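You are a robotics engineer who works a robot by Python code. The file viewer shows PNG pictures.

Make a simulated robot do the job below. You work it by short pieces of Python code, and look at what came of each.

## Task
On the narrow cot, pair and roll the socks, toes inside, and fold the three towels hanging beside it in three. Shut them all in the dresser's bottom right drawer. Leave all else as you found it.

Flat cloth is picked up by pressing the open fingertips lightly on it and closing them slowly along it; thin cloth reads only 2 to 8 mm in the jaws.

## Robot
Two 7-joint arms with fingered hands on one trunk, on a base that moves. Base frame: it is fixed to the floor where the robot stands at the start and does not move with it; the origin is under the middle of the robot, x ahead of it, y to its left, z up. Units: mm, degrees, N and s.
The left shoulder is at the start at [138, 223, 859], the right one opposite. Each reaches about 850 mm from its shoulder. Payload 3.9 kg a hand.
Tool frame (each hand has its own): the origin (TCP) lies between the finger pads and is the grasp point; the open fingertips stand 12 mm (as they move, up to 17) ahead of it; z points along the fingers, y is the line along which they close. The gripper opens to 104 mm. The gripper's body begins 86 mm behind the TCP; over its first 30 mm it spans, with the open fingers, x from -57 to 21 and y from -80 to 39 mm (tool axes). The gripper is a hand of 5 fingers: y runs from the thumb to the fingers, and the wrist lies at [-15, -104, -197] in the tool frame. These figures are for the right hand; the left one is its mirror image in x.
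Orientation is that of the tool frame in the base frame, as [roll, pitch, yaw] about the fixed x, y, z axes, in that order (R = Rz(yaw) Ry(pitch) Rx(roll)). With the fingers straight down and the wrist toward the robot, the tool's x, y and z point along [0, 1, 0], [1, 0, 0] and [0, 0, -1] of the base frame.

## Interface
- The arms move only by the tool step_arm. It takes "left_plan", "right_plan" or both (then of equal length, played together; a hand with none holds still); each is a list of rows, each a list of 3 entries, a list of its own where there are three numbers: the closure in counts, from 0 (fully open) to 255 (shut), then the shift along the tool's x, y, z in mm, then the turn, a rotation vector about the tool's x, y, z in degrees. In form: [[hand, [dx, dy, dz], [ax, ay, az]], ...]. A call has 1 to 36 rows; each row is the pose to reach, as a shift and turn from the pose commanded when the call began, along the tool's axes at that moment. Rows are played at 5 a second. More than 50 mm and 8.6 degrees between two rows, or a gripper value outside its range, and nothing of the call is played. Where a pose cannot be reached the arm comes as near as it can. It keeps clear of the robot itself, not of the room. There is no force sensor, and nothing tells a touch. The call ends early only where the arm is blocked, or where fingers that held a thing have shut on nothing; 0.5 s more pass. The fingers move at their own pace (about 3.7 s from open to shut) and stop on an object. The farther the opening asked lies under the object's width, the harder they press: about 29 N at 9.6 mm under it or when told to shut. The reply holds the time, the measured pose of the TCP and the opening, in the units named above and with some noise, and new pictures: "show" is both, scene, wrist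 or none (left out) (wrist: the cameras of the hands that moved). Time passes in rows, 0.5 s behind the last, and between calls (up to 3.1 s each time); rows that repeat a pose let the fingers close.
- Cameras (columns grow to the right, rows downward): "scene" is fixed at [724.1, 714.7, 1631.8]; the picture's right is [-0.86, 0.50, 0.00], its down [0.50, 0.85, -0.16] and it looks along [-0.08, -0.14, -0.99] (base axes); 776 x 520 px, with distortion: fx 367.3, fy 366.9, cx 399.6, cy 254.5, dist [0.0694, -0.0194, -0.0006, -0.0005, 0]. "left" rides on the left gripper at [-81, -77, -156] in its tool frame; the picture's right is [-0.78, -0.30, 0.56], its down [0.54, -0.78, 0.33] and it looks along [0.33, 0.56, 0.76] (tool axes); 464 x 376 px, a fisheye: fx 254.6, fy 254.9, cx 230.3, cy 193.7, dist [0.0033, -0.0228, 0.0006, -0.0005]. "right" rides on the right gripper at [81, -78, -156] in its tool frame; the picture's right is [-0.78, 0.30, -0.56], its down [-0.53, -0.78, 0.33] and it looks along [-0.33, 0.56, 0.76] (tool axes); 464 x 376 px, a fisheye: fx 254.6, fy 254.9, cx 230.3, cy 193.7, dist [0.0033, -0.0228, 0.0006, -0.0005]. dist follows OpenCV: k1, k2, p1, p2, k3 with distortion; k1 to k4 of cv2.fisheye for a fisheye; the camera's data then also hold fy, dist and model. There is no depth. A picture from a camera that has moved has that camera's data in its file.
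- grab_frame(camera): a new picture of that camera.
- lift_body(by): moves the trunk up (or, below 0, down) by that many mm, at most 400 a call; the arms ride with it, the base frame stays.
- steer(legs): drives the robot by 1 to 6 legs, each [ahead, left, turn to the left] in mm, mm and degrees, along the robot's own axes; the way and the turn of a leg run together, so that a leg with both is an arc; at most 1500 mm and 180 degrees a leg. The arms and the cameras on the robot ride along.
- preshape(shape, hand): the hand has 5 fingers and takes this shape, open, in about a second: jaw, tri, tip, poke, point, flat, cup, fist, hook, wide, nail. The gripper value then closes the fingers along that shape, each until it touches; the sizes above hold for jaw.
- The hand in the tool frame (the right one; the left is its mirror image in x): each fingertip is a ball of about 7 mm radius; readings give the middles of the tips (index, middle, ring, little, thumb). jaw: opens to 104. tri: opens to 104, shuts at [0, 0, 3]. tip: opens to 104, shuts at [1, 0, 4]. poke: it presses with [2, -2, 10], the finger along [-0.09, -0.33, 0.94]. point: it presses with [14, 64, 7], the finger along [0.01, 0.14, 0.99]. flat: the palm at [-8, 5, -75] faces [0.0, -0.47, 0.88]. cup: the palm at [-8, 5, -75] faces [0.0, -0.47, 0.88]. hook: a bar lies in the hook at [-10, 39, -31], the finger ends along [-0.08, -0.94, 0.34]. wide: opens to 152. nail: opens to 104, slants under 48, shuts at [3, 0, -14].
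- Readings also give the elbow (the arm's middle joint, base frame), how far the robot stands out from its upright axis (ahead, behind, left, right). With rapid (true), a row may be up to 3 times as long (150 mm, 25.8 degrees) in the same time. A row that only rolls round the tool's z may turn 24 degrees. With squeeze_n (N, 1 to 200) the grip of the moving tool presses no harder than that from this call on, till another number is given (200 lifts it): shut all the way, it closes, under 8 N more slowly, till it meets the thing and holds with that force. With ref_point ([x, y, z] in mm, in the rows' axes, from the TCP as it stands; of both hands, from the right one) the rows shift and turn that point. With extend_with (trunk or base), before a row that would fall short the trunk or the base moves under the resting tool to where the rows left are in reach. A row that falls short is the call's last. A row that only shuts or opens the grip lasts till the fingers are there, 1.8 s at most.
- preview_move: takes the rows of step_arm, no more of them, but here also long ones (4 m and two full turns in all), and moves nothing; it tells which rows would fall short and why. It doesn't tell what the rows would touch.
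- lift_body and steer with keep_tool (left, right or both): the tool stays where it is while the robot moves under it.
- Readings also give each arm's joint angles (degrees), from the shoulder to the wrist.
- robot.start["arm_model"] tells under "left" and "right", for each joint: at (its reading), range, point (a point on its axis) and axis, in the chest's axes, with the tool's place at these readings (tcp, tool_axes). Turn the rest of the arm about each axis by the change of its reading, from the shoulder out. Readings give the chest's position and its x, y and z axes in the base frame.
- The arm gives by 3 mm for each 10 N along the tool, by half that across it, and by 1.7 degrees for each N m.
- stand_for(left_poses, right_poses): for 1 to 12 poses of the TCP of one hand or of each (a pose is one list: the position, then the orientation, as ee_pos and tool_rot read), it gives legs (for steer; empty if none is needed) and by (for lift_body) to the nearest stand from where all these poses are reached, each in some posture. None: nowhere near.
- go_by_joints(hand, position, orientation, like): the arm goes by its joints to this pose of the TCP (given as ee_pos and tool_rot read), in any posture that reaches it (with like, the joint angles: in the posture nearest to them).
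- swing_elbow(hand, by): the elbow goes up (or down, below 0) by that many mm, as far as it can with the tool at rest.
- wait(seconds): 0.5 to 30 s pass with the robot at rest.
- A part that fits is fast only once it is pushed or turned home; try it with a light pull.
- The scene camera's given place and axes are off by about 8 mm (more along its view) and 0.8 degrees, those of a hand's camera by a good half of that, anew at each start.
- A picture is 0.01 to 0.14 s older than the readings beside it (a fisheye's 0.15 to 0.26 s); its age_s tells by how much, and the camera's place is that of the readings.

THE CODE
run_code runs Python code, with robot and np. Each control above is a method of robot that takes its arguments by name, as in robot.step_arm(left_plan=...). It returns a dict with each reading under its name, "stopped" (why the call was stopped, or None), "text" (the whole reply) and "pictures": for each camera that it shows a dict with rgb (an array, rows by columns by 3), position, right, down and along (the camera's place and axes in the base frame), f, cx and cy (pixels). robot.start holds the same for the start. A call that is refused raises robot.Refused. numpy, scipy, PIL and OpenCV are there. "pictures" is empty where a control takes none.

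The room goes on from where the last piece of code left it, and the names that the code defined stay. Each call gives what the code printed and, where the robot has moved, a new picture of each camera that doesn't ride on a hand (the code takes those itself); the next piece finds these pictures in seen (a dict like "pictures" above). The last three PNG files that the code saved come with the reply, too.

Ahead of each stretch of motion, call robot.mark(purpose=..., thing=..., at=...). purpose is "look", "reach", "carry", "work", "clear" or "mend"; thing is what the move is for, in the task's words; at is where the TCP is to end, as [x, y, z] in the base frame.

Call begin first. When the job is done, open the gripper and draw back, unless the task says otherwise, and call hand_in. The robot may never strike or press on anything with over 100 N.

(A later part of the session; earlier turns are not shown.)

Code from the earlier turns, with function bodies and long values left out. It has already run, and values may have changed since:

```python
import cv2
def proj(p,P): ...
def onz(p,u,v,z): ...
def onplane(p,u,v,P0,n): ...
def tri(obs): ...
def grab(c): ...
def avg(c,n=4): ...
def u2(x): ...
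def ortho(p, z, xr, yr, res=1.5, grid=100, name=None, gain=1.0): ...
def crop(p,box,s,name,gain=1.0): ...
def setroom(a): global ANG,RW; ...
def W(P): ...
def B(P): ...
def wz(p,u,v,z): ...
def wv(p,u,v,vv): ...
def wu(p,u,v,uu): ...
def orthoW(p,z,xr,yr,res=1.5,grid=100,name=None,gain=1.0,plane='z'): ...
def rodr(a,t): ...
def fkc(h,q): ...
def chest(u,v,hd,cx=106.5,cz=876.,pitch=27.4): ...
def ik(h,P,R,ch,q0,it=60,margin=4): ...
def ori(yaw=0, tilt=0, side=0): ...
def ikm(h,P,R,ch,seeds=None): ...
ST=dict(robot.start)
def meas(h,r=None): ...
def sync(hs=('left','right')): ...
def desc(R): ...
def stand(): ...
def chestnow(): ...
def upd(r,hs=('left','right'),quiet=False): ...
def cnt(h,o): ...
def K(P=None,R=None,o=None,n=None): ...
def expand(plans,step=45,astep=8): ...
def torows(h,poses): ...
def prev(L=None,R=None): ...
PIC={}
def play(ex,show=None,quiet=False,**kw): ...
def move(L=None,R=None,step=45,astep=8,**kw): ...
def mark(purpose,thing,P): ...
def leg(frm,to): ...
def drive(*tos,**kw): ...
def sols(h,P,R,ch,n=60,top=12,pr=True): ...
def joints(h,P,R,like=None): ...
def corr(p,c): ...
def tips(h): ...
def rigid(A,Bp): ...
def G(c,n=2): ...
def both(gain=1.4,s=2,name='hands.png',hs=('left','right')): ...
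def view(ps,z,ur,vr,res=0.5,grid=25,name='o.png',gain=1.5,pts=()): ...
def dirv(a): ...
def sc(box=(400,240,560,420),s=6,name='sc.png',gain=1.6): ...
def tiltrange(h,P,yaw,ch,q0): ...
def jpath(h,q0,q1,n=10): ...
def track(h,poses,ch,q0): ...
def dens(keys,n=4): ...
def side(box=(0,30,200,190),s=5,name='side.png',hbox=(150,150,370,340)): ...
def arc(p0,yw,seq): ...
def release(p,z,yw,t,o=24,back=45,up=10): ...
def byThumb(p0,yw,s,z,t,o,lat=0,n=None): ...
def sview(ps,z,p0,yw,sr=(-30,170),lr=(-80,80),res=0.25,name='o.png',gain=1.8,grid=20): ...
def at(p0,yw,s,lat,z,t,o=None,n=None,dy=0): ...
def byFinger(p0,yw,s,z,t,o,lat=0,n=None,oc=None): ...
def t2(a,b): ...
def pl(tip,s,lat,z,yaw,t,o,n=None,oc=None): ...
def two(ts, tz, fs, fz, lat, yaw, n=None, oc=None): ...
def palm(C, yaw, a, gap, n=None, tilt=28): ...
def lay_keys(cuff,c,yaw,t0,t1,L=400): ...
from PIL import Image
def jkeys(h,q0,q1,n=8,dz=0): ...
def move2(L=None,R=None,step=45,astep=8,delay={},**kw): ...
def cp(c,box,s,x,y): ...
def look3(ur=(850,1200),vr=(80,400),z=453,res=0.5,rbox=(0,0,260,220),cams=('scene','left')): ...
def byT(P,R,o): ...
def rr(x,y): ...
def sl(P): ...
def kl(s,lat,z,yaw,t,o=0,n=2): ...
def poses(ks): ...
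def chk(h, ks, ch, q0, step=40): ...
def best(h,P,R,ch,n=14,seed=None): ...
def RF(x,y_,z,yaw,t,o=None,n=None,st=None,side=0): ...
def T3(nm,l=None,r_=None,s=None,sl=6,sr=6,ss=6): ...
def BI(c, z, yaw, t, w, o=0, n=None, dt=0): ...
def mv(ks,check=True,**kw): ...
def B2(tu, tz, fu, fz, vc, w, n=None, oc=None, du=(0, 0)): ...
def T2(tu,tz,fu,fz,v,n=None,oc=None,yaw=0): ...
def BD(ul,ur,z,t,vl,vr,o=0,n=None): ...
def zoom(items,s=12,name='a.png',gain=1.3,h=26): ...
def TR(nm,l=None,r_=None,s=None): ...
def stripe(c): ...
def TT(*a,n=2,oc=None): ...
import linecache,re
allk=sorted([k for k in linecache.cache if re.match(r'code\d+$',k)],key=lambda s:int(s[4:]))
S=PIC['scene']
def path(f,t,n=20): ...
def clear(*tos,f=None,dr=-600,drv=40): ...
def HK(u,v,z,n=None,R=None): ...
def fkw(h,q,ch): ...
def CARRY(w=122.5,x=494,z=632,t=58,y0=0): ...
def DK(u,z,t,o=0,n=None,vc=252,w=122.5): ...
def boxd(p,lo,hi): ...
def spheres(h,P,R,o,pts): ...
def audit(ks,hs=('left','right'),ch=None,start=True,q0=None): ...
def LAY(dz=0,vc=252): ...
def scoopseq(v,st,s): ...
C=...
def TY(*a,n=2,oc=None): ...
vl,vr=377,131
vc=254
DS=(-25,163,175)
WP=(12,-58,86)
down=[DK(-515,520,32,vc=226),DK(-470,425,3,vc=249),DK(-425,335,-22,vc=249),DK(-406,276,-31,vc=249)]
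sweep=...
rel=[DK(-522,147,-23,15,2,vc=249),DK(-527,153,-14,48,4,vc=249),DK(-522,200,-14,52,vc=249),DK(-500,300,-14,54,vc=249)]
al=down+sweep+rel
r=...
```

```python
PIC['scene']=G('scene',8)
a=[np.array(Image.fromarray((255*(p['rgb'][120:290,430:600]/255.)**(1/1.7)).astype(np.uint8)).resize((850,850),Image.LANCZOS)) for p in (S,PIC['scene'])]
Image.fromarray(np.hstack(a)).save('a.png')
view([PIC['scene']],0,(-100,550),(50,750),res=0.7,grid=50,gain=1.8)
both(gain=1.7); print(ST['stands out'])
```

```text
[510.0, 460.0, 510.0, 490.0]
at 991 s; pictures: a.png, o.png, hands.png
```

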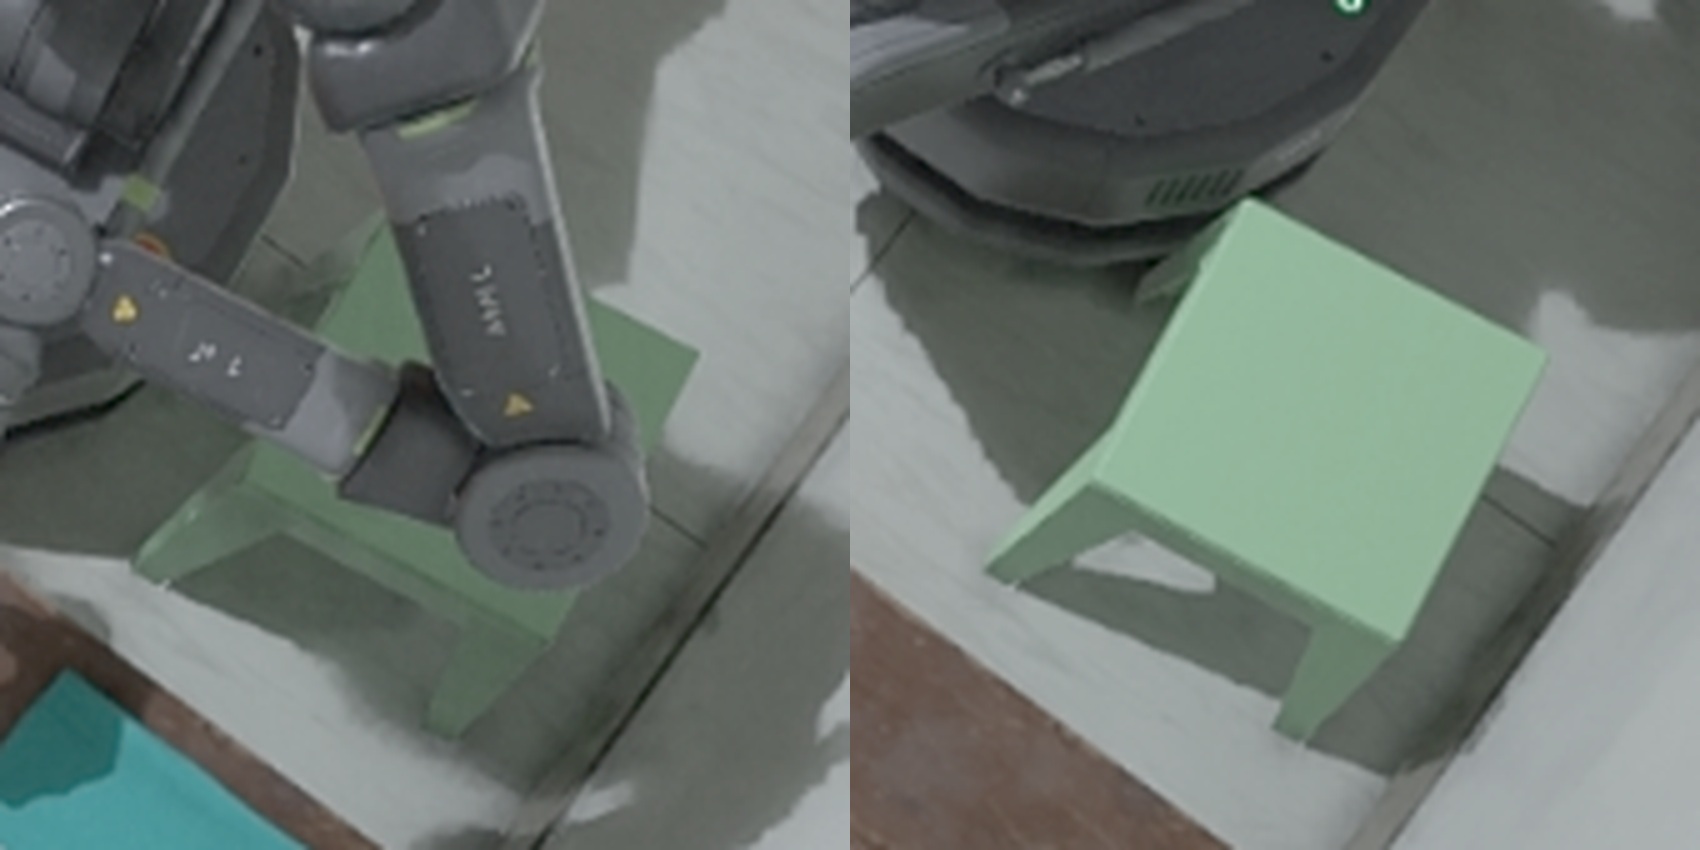

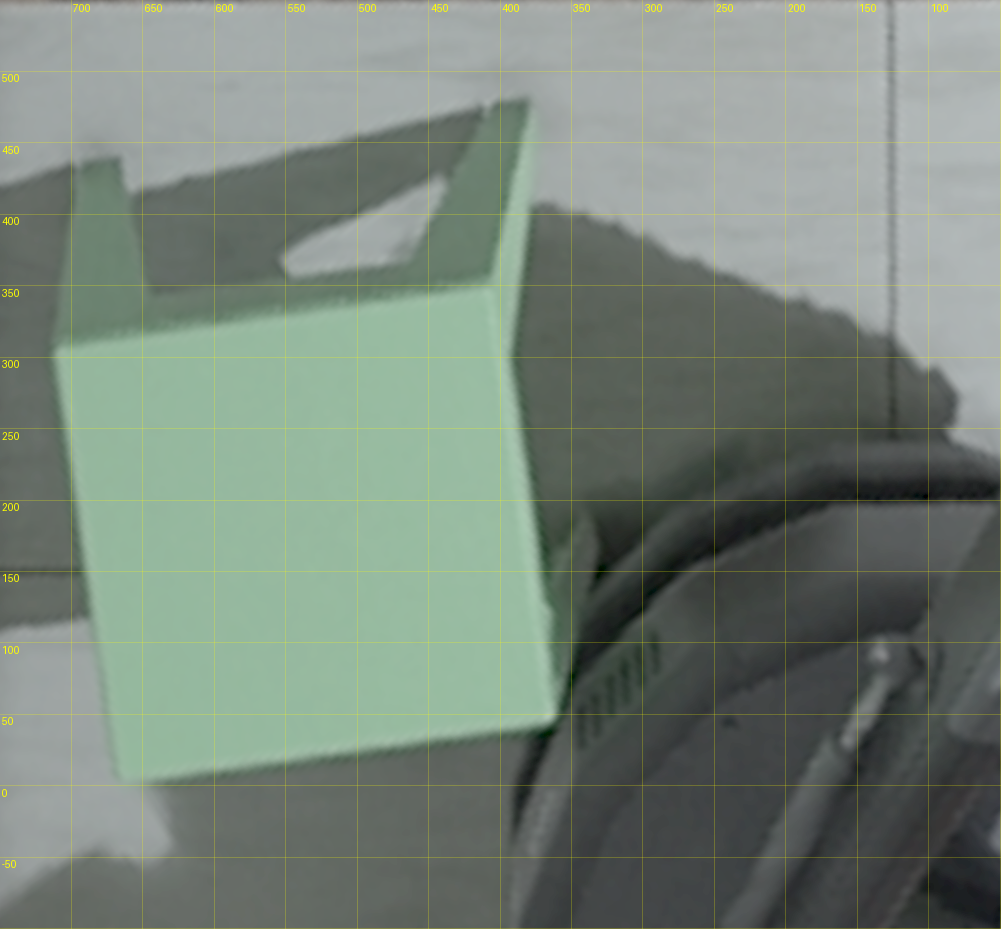

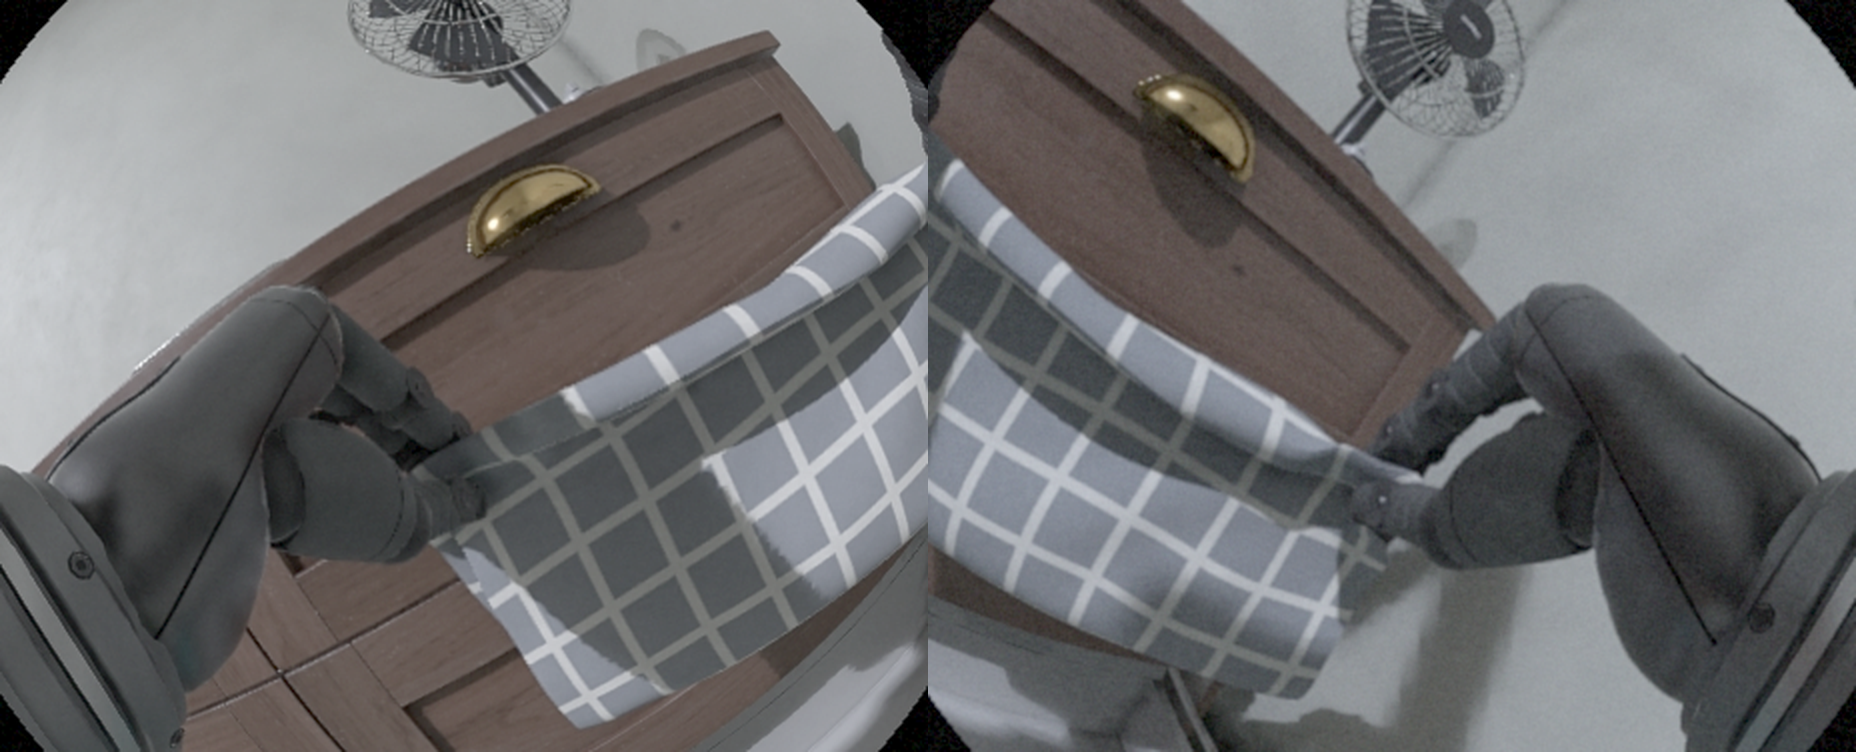

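```python
STOOL=np.array([[483,377],[432,700],[110,655],[158,331]],np.float32)
DS=(-36,146,175.5)
clear(DS,dr=-319,drv=12)
mark('mend','gray towel',(-519,372,146))
r=drive(DS)
audit(down+sweep+rel); al=down+sweep+rel
r=prev(L=[k[0] for k in al],R=[k[1] for k in al])
if 'every row' in r['text']:
    mark('carry','gray towel',(-521,372,146))
    r=mv(down,step=32)
    for c in ('left','right','scene'): PIC[c]=G(c,4)
    both(gain=1.7)
```

```text
stool gap -19 drawer gap 18 hip-drawer 582 hip u 393.0 412.0 hip v -21.0 112.0
t=992.2 stand=[ -34.9  145.6 -184.7] chestz=874.2
 left: P=[-538.8   67.7  632. ] err=[0. 0. 0.] yaw175 z[-0.84, 0.08, -0.53] open=0.0 elbow=[-299. -268.  622.] q=[47, 44, -76, 139, -66, -83, 82]
 right: P=[-517.2  312.   631.9] err=[0. 0. 0.] yaw175 z[-0.84, 0.07, -0.53] open=0.0 elbow=[-154.  572.  589.] q=[28, 38, -57, 139, -68, -68, 76]
left ik err 0.2 margin 6 {'front': (44, 3), 'lside': (12, 8), 'rside': (379, 9), 'dresser': (37, 8), 'ldrawer': (63, 8), 'handle': (135, 12), 'floor': (27, 9), 'inner': (55, 4)}
right ik err 0.2 margin 5 {'front': (44, 3), 'lside': (217, 9), 'rside': (174, 8), 'dresser': (37, 8), 'ldrawer': (273, 8), 'handle': (61, 0), 'floor': (27, 9), 'inner': (55, 4)}
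every row is in reach
left fingertips at the last pose, as now bent (base frame): [[-518.0, -68.0, 293.0], [-511.0, -85.0, 293.0], [-500.0, -97.0, 300.0], [-499.0, -113.0, 311.0], [-503.0, -69.0, 298.0]]
right fingertips at the last pose, as now bent (base frame): [[-606.0, 149.0, 294.0], [-609.0, 160.0, 294.0], [-614.0, 182.0, 300.0], [-623.0, 194.0, 311.0], [-594.0, 157.0, 298.0]]
t=996.0 stand=[ -34.9  145.6 -184.7] chestz=874.4
 left: P=[-406.2  126.8  275.6] err=[-0.2  0.3 -0.4] yaw-180 z[0.52, -0.0, -0.86] open=0.0 elbow=[-274. -150.  550.] q=[39, 20, -60, 95, 14, -81, 63]
 right: P=[-406.2  371.1  276. ] err=[-0.2 -0.4  0. ] yaw-180 z[0.52, -0.0, -0.86] open=0.0 elbow=[-215.  586.  606.] q=[42, 40, -59, 99, 29, -68, 48]
at 998 s; pictures: scene, hands.png
```

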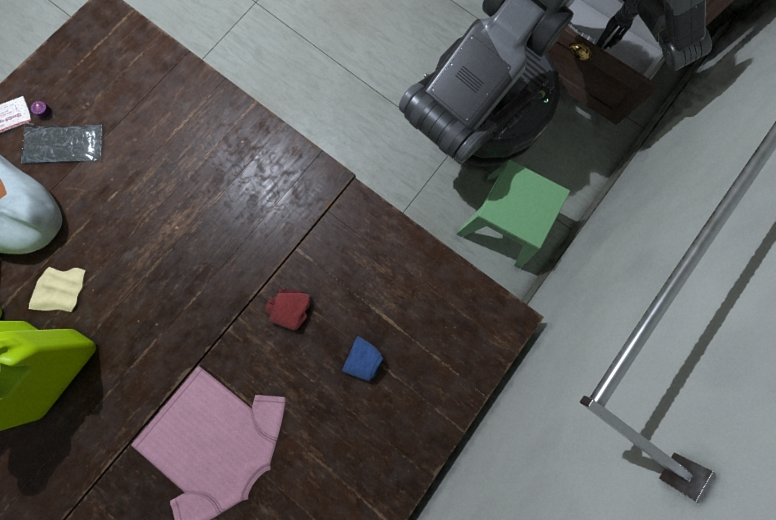

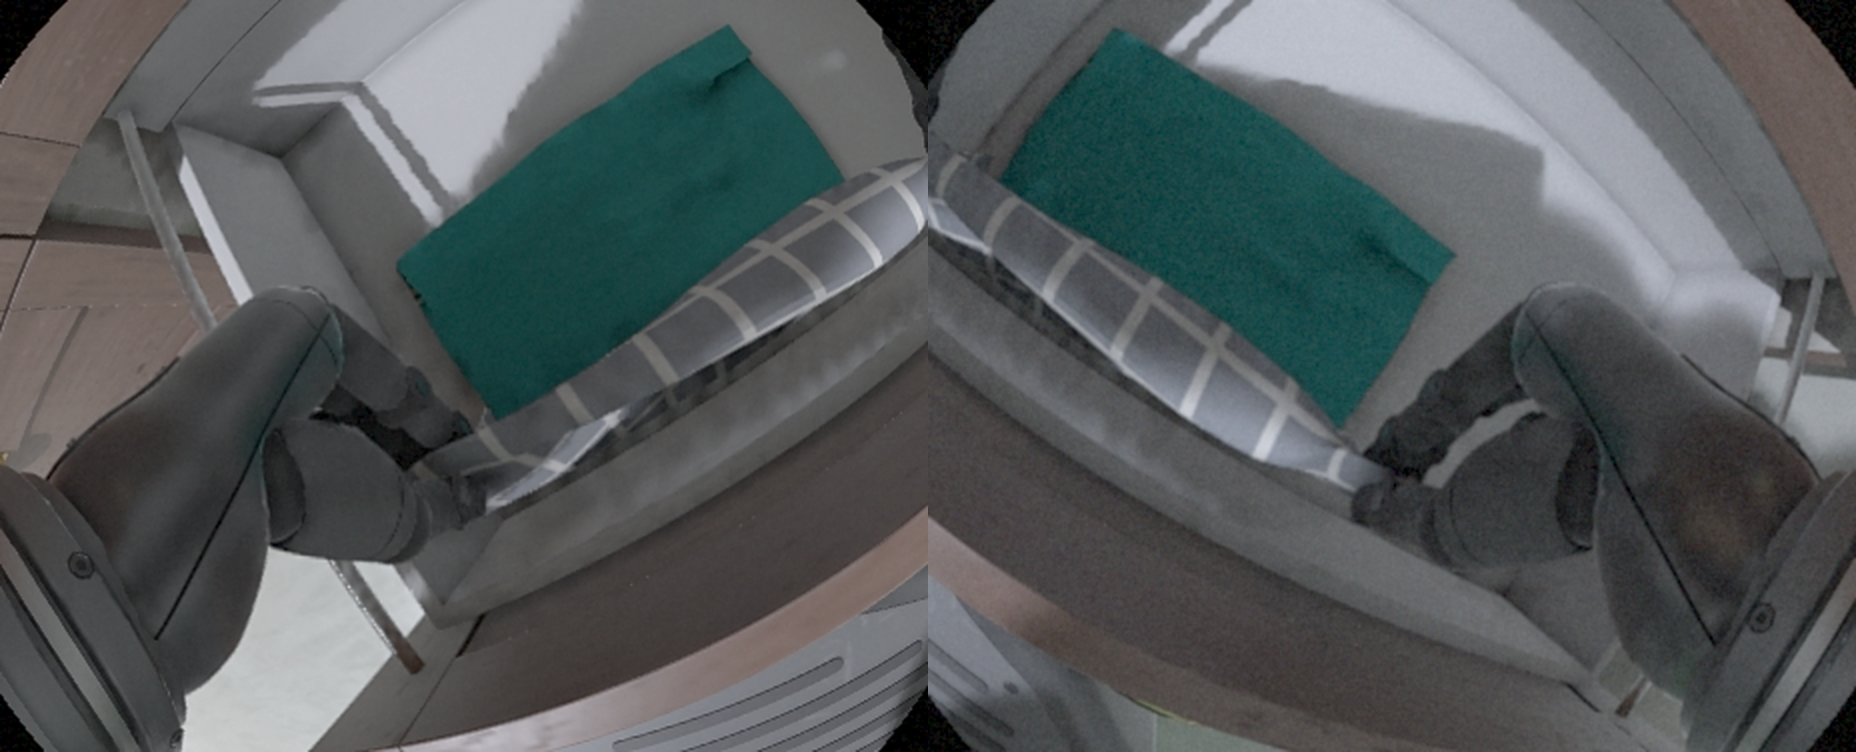

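```python
r=mv(sweep,step=24)
for c in ('left','right','scene'): PIC[c]=G(c,4)
both(gain=1.7)
view([PIC['left'],PIC['right']],130,(-600,-320),(40,460),res=0.5,grid=50,gain=1.8)
```

```text
t=1000.9 stand=[ -34.9  145.6 -184.7] chestz=873.6
 left: P=[-520.4  124.7  145.5] err=[ 0.6 -0.8 -0.5] yaw180 z[0.5, -0.01, -0.86] open=0.0 elbow=[-349.  -35.  567.] q=[54, 0, -58, 35, 22, -48, 46]
 right: P=[-521.1  372.8  144.8] err=[-0.1  0.3 -1.2] yaw180 z[0.5, -0.0, -0.87] open=0.0 elbow=[-316.  452.  577.] q=[56, 13, -60, 37, 39, -43, 23]
at 1001 s; pictures: scene, hands.png, o.png
```

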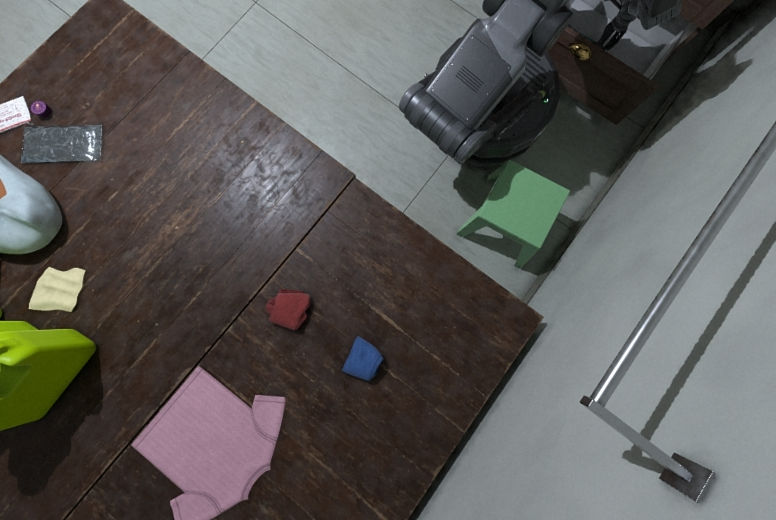

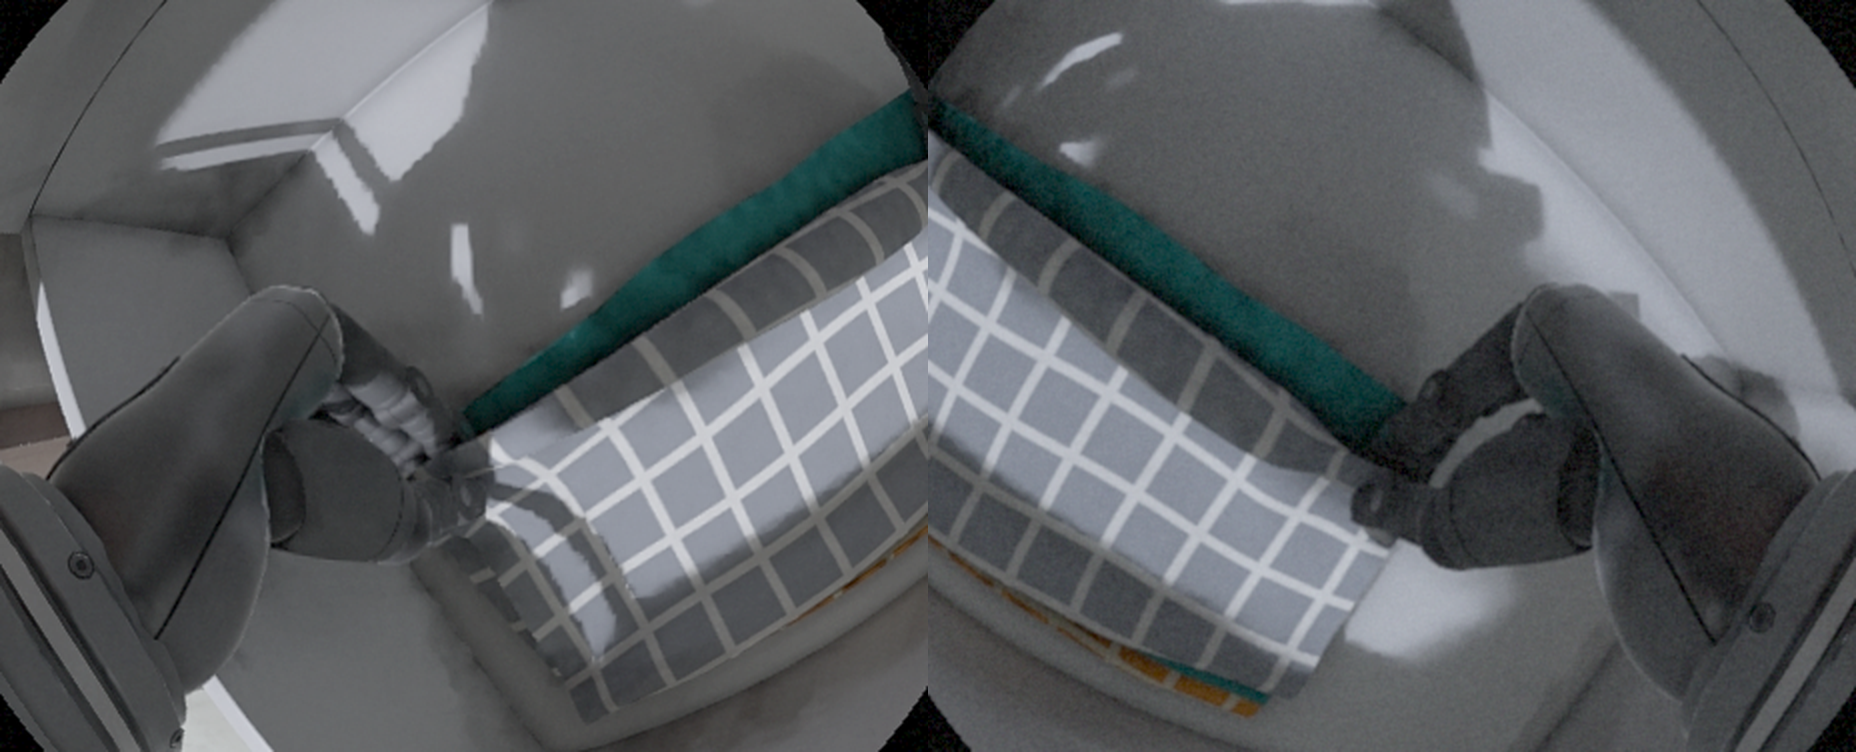

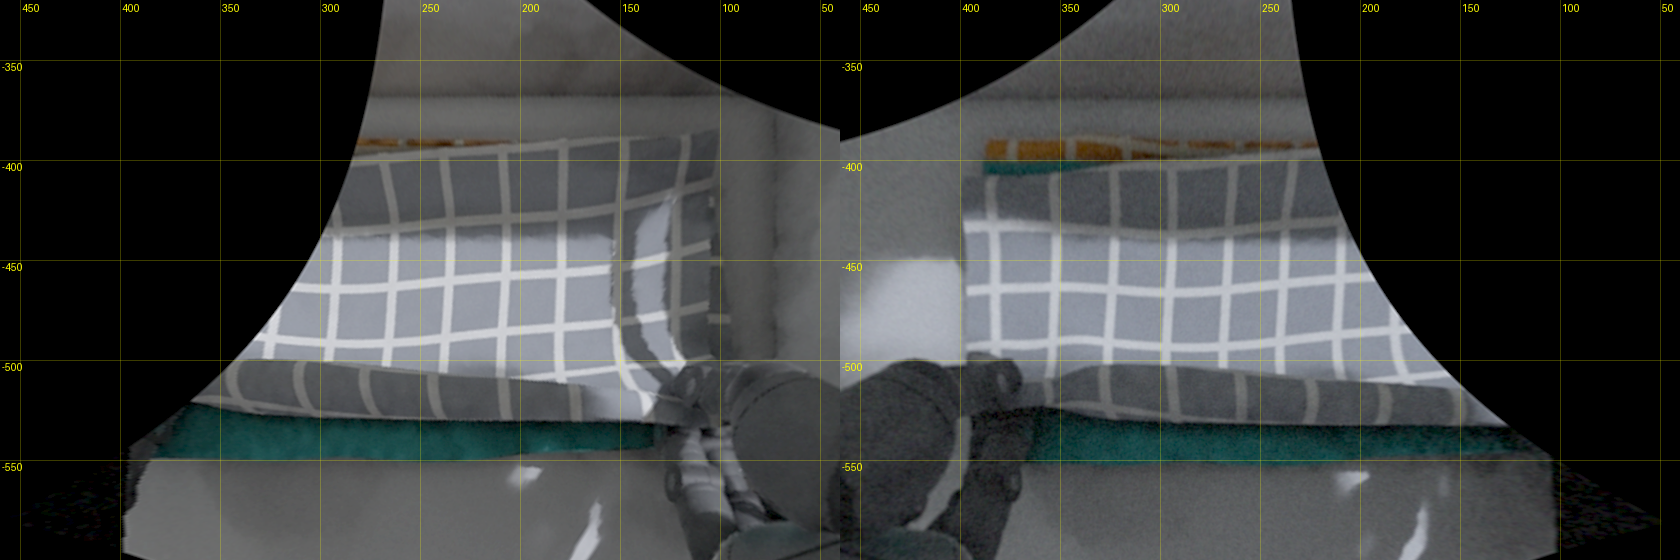

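```python
rel=[DK(-524,145,-34,0,1,vc=249,w=123.5),DK(-526,146,-27,15,2,vc=249),DK(-531,152,-16,48,4,vc=249),DK(-526,200,-14,52,vc=249),DK(-500,300,-14,54,vc=249)]
audit(rel)
mark('clear','gray towel',(-500,372,300))
r=mv(rel,step=45)
for c in ('left','right','scene'): PIC[c]=G(c,6)
both(gain=1.7)
view([PIC['left'],PIC['right']],128,(-600,-320),(40,460),res=0.5,grid=50,gain=1.8)
```

```text
left ik err 0.2 margin 18 {'front': (85, 2), 'lside': (12, 0), 'rside': (379, 1), 'dresser': (18, 0), 'ldrawer': (60, 0), 'handle': (135, 4), 'floor': (25, 1), 'inner': (126, 4)}
right ik err 0.1 margin 23 {'front': (80, 2), 'lside': (217, 1), 'rside': (174, 0), 'dresser': (18, 0), 'ldrawer': (268, 0), 'handle': (86, 0), 'floor': (25, 1), 'inner': (126, 4)}
t=1004.4 stand=[ -34.9  145.6 -184.7] chestz=874.1
 left: P=[-500.5  126.8  299.9] err=[-0.5  0.3 -0.1] yaw180 z[0.24, -0.0, -0.97] open=52.0 elbow=[-308. -156.  563.] q=[46, 21, -63, 95, 4, -75, 68]
 right: P=[-501.3  371.4  299.2] err=[-1.3 -0.1 -0.8] yaw180 z[0.24, 0.0, -0.97] open=52.2 elbow=[-233.  581.  607.] q=[45, 39, -58, 98, 18, -60, 52]
at 1004 s; pictures: scene, hands.png, o.png
```

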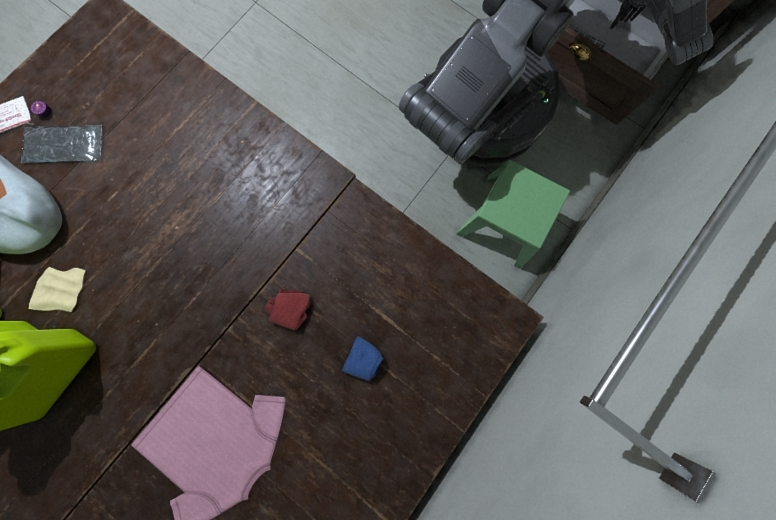

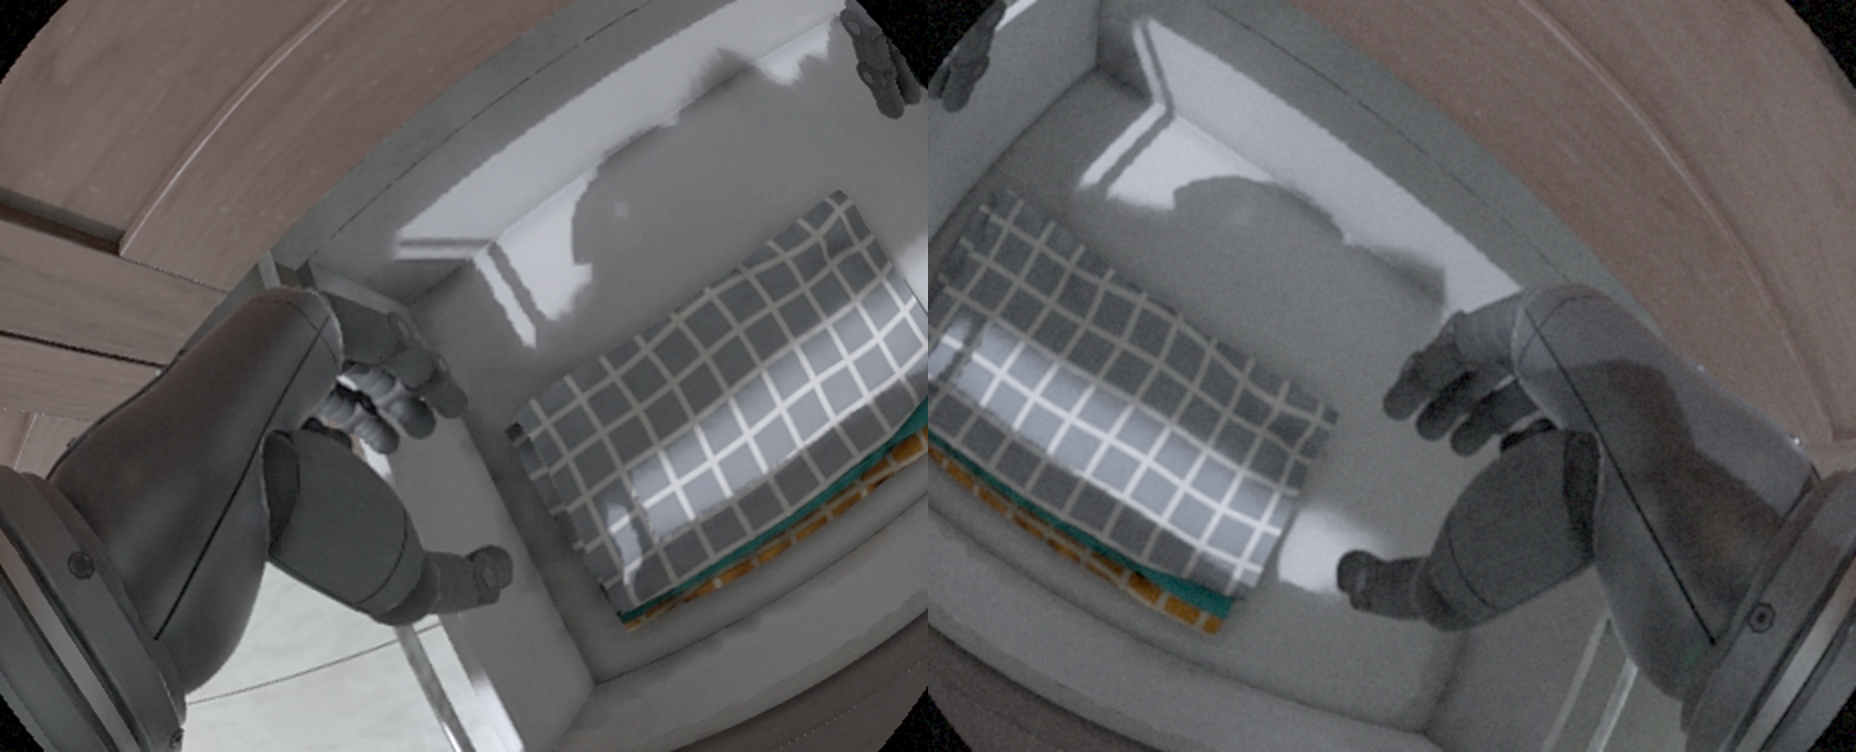

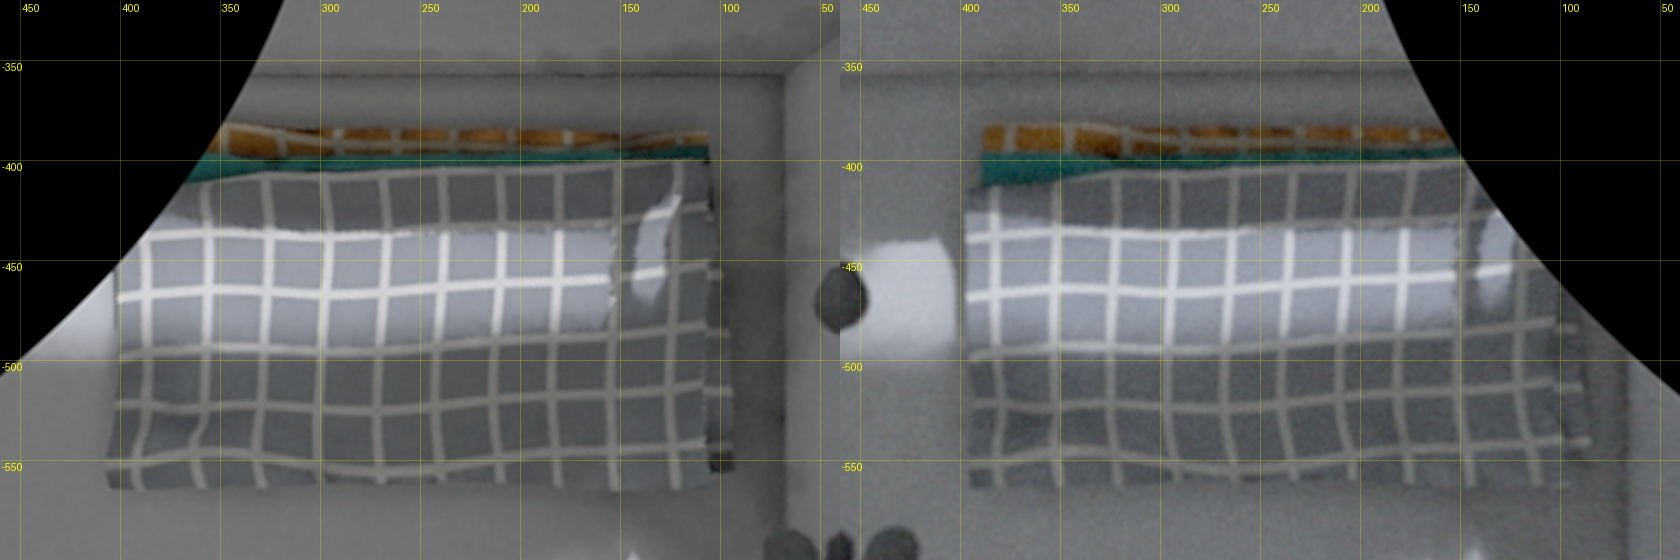

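```python
up=[DK(-490,420,0,54,vc=240),(RF(478,140,545,0,25,54),RF(478,-140,545,0,25,54))]
mark('reach','sock rolls',(1115,115,490))
r=mv(up,step=45)
def gaps(f,*tos):
    ps=[]
    for t in tos: ps.append(path(f,t,30)); f=t
    ps=np.vstack(ps); D=np.array([[-319,12],[-319,660],[-900,660],[-900,12]],np.float32)
    ds=np.array([-cv2.pointPolygonTest(STOOL,(float(p[0]),float(p[1])),True) for p in ps])
    dd=np.array([-cv2.pointPolygonTest(D,(float(p[0]),float(p[1])),True) for p in ps])
    hip=np.array([p[:2]-430*dirv(p[2]) for p in ps]); dh=min(-cv2.pointPolygonTest(D,(float(p[0]),float(p[1])),True)-130 for p in hip)
    return ds[2:-2].min().round(),dd.min().round(),round(dh),hip[:,1].min().round(),round(np.linalg.norm(np.diff(ps[:,:2],axis=0),axis=1).sum())
res=[]
for u in (-40,-20,0,20):
    for v in (-40,-70,-100,-130):
        for hd in (75,90,105,120):
            res.append((gaps(stand(),(u,v,hd),(330,45,8)),(u,v,hd)))
res.sort(key=lambda t:(-min(t[0][0],268),t[0][4])); [print(x) for x in res[:10]]
```

```text
t=1006.3 stand=[ -34.9  145.6 -184.7] chestz=873.8
 left: P=[-522.5   45.6  545.2] err=[0.3 0.6 0.2] yaw175 z[-0.42, 0.04, -0.91] open=52.1 elbow=[-296. -279.  631.] q=[46, 46, -65, 142, -24, -86, 73]
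 right: P=[-500.6  324.   545.3] err=[-0.7 -0.1  0.3] yaw175 z[-0.42, 0.04, -0.91] open=52.2 elbow=[-198.  590.  606.] q=[38, 42, -56, 142, -26, -84, 66]
((np.float64(268.0), np.float64(284.0), 81, np.float64(-500.0), 639), (-20, -70, 90))
((np.float64(268.0), np.float64(284.0), 88, np.float64(-515.0), 655), (20, -100, 105))
((np.float64(268.0), np.float64(284.0), 70, np.float64(-486.0), 656), (-40, -70, 75))
((np.float64(269.0), np.float64(284.0), 87, np.float64(-515.0), 672), (0, -100, 105))
((np.float64(268.0), np.float64(284.0), 80, np.float64(-530.0), 684), (-20, -100, 90))
((np.float64(268.0), np.float64(284.0), 70, np.float64(-515.0), 701), (-40, -100, 75))
((np.float64(268.0), np.float64(284.0), 87, np.float64(-545.0), 702), (20, -130, 105))
((np.float64(270.0), np.float64(284.0), 78, np.float64(-530.0), 703), (-40, -100, 90))
((np.float64(269.0), np.float64(284.0), 91, np.float64(-502.0), 712), (20, -130, 120))
((np.float64(270.0), np.float64(284.0), 86, np.float64(-545.0), 718), (0, -130, 105))
at 1006 s; pictures: scene
```

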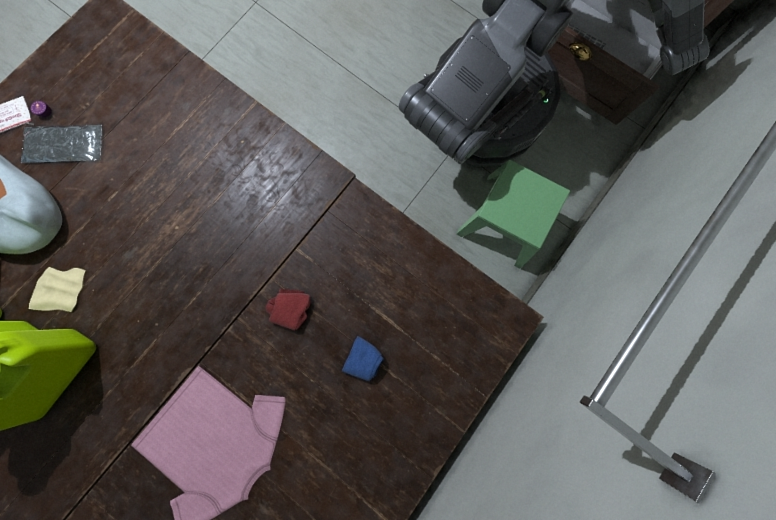

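```python
WP=(-15,-85,95); print(gaps(stand(),WP,(328,45,8)))
r=drive(WP,(328,45,8))
for c in ('left','right','scene'): PIC[c]=G(c,8)
both(); view([PIC['scene']],480,(1000,1230),(10,480),res=0.3,grid=25,gain=1.7)
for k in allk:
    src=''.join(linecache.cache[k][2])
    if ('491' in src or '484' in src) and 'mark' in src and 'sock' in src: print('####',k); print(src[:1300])
```

```text
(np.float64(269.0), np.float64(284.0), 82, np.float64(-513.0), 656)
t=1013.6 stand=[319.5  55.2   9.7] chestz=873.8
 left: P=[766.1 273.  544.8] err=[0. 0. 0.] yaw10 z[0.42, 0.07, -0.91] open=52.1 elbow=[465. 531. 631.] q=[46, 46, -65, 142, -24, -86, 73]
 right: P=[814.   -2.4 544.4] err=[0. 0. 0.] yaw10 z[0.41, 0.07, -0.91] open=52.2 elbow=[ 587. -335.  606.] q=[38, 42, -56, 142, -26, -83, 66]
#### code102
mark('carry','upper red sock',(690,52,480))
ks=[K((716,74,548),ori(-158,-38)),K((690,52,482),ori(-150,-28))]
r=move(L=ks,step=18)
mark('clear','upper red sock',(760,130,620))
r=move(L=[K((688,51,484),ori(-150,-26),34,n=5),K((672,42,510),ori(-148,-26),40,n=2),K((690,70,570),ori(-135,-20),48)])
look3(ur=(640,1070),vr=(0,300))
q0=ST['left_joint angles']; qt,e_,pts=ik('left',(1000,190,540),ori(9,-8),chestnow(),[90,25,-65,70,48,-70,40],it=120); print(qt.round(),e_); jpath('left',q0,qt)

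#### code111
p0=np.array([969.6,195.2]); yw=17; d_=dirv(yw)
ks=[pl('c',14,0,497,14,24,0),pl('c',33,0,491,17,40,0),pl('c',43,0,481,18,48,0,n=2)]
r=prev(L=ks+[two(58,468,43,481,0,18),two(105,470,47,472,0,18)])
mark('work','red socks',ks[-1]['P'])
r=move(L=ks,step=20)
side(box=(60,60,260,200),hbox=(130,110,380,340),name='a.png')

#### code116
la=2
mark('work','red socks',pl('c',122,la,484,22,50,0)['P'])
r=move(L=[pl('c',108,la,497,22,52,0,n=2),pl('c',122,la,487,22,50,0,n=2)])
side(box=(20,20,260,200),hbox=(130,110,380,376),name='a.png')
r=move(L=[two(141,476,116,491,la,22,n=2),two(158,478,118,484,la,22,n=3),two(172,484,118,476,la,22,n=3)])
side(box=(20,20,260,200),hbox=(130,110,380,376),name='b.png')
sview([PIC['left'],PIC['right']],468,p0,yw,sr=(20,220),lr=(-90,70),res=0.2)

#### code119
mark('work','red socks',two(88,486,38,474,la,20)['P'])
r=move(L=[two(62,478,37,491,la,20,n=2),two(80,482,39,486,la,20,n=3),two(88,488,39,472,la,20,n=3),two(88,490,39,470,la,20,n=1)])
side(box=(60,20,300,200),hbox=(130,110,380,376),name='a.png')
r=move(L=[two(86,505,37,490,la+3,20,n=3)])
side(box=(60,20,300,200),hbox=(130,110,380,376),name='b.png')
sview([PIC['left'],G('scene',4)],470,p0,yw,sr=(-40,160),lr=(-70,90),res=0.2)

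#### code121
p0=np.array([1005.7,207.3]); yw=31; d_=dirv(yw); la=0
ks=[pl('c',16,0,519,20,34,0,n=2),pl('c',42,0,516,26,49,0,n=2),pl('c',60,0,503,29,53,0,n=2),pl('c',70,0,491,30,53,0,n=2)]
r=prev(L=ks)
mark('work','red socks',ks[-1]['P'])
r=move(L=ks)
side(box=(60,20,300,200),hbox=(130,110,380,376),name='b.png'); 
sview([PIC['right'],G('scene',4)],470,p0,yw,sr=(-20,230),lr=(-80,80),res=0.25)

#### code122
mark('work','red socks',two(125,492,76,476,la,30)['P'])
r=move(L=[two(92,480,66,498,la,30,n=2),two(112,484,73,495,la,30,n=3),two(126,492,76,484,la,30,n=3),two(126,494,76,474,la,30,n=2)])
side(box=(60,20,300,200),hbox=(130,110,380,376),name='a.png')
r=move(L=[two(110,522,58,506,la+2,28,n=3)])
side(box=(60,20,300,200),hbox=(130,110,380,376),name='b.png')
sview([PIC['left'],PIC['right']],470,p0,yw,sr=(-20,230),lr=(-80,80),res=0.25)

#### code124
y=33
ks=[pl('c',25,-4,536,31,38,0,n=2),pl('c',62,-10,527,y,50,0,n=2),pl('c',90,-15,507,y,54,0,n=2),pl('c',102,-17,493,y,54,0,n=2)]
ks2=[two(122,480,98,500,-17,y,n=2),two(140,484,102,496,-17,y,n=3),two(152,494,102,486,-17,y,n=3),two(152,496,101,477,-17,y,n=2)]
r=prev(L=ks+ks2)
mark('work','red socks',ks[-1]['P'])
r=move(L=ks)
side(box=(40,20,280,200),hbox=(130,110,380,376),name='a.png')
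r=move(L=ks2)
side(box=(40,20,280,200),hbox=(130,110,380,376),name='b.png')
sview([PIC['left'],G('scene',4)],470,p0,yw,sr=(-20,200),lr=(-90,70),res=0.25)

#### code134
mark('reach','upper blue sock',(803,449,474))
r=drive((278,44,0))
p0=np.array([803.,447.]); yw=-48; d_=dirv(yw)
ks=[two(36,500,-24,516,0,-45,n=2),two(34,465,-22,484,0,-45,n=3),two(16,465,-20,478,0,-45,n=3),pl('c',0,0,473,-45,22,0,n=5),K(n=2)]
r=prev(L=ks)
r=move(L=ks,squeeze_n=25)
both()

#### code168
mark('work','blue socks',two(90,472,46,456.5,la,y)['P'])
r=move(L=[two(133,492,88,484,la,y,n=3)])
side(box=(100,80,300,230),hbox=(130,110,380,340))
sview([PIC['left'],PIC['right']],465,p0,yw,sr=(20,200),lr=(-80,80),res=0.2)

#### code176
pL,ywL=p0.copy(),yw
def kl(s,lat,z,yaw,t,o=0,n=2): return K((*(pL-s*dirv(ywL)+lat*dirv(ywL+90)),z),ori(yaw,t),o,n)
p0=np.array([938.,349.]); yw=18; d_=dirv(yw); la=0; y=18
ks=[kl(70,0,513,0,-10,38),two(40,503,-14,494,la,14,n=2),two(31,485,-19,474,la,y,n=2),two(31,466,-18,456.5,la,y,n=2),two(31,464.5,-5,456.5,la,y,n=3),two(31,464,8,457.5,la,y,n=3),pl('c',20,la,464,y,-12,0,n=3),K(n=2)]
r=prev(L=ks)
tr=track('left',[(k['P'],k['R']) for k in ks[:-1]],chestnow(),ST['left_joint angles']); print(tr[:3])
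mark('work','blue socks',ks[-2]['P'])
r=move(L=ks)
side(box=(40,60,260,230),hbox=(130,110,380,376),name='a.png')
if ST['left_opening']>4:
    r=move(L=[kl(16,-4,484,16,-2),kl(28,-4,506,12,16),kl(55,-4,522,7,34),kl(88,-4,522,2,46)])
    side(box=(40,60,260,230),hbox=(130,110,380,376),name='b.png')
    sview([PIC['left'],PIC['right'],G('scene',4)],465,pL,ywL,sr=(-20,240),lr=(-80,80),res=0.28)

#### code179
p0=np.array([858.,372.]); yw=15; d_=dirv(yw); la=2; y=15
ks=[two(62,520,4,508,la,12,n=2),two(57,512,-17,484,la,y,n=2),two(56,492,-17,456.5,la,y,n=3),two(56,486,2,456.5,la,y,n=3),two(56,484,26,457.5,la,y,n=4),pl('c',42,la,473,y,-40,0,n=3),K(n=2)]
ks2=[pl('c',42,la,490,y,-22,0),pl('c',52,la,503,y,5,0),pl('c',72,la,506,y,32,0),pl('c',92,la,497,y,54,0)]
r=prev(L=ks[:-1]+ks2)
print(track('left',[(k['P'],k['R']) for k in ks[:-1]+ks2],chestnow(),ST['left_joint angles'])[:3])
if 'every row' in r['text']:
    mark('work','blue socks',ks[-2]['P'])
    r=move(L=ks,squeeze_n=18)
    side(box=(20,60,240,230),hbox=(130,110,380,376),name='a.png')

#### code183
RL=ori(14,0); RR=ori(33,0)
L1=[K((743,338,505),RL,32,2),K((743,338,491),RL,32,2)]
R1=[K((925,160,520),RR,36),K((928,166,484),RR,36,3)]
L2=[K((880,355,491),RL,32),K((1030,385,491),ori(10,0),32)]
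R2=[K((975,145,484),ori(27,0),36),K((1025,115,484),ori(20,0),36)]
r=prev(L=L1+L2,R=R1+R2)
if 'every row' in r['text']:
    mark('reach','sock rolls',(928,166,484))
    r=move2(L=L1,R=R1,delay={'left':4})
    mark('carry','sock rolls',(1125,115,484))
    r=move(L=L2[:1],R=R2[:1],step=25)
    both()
at 1014 s; pictures: scene, hands.png, o.png
```

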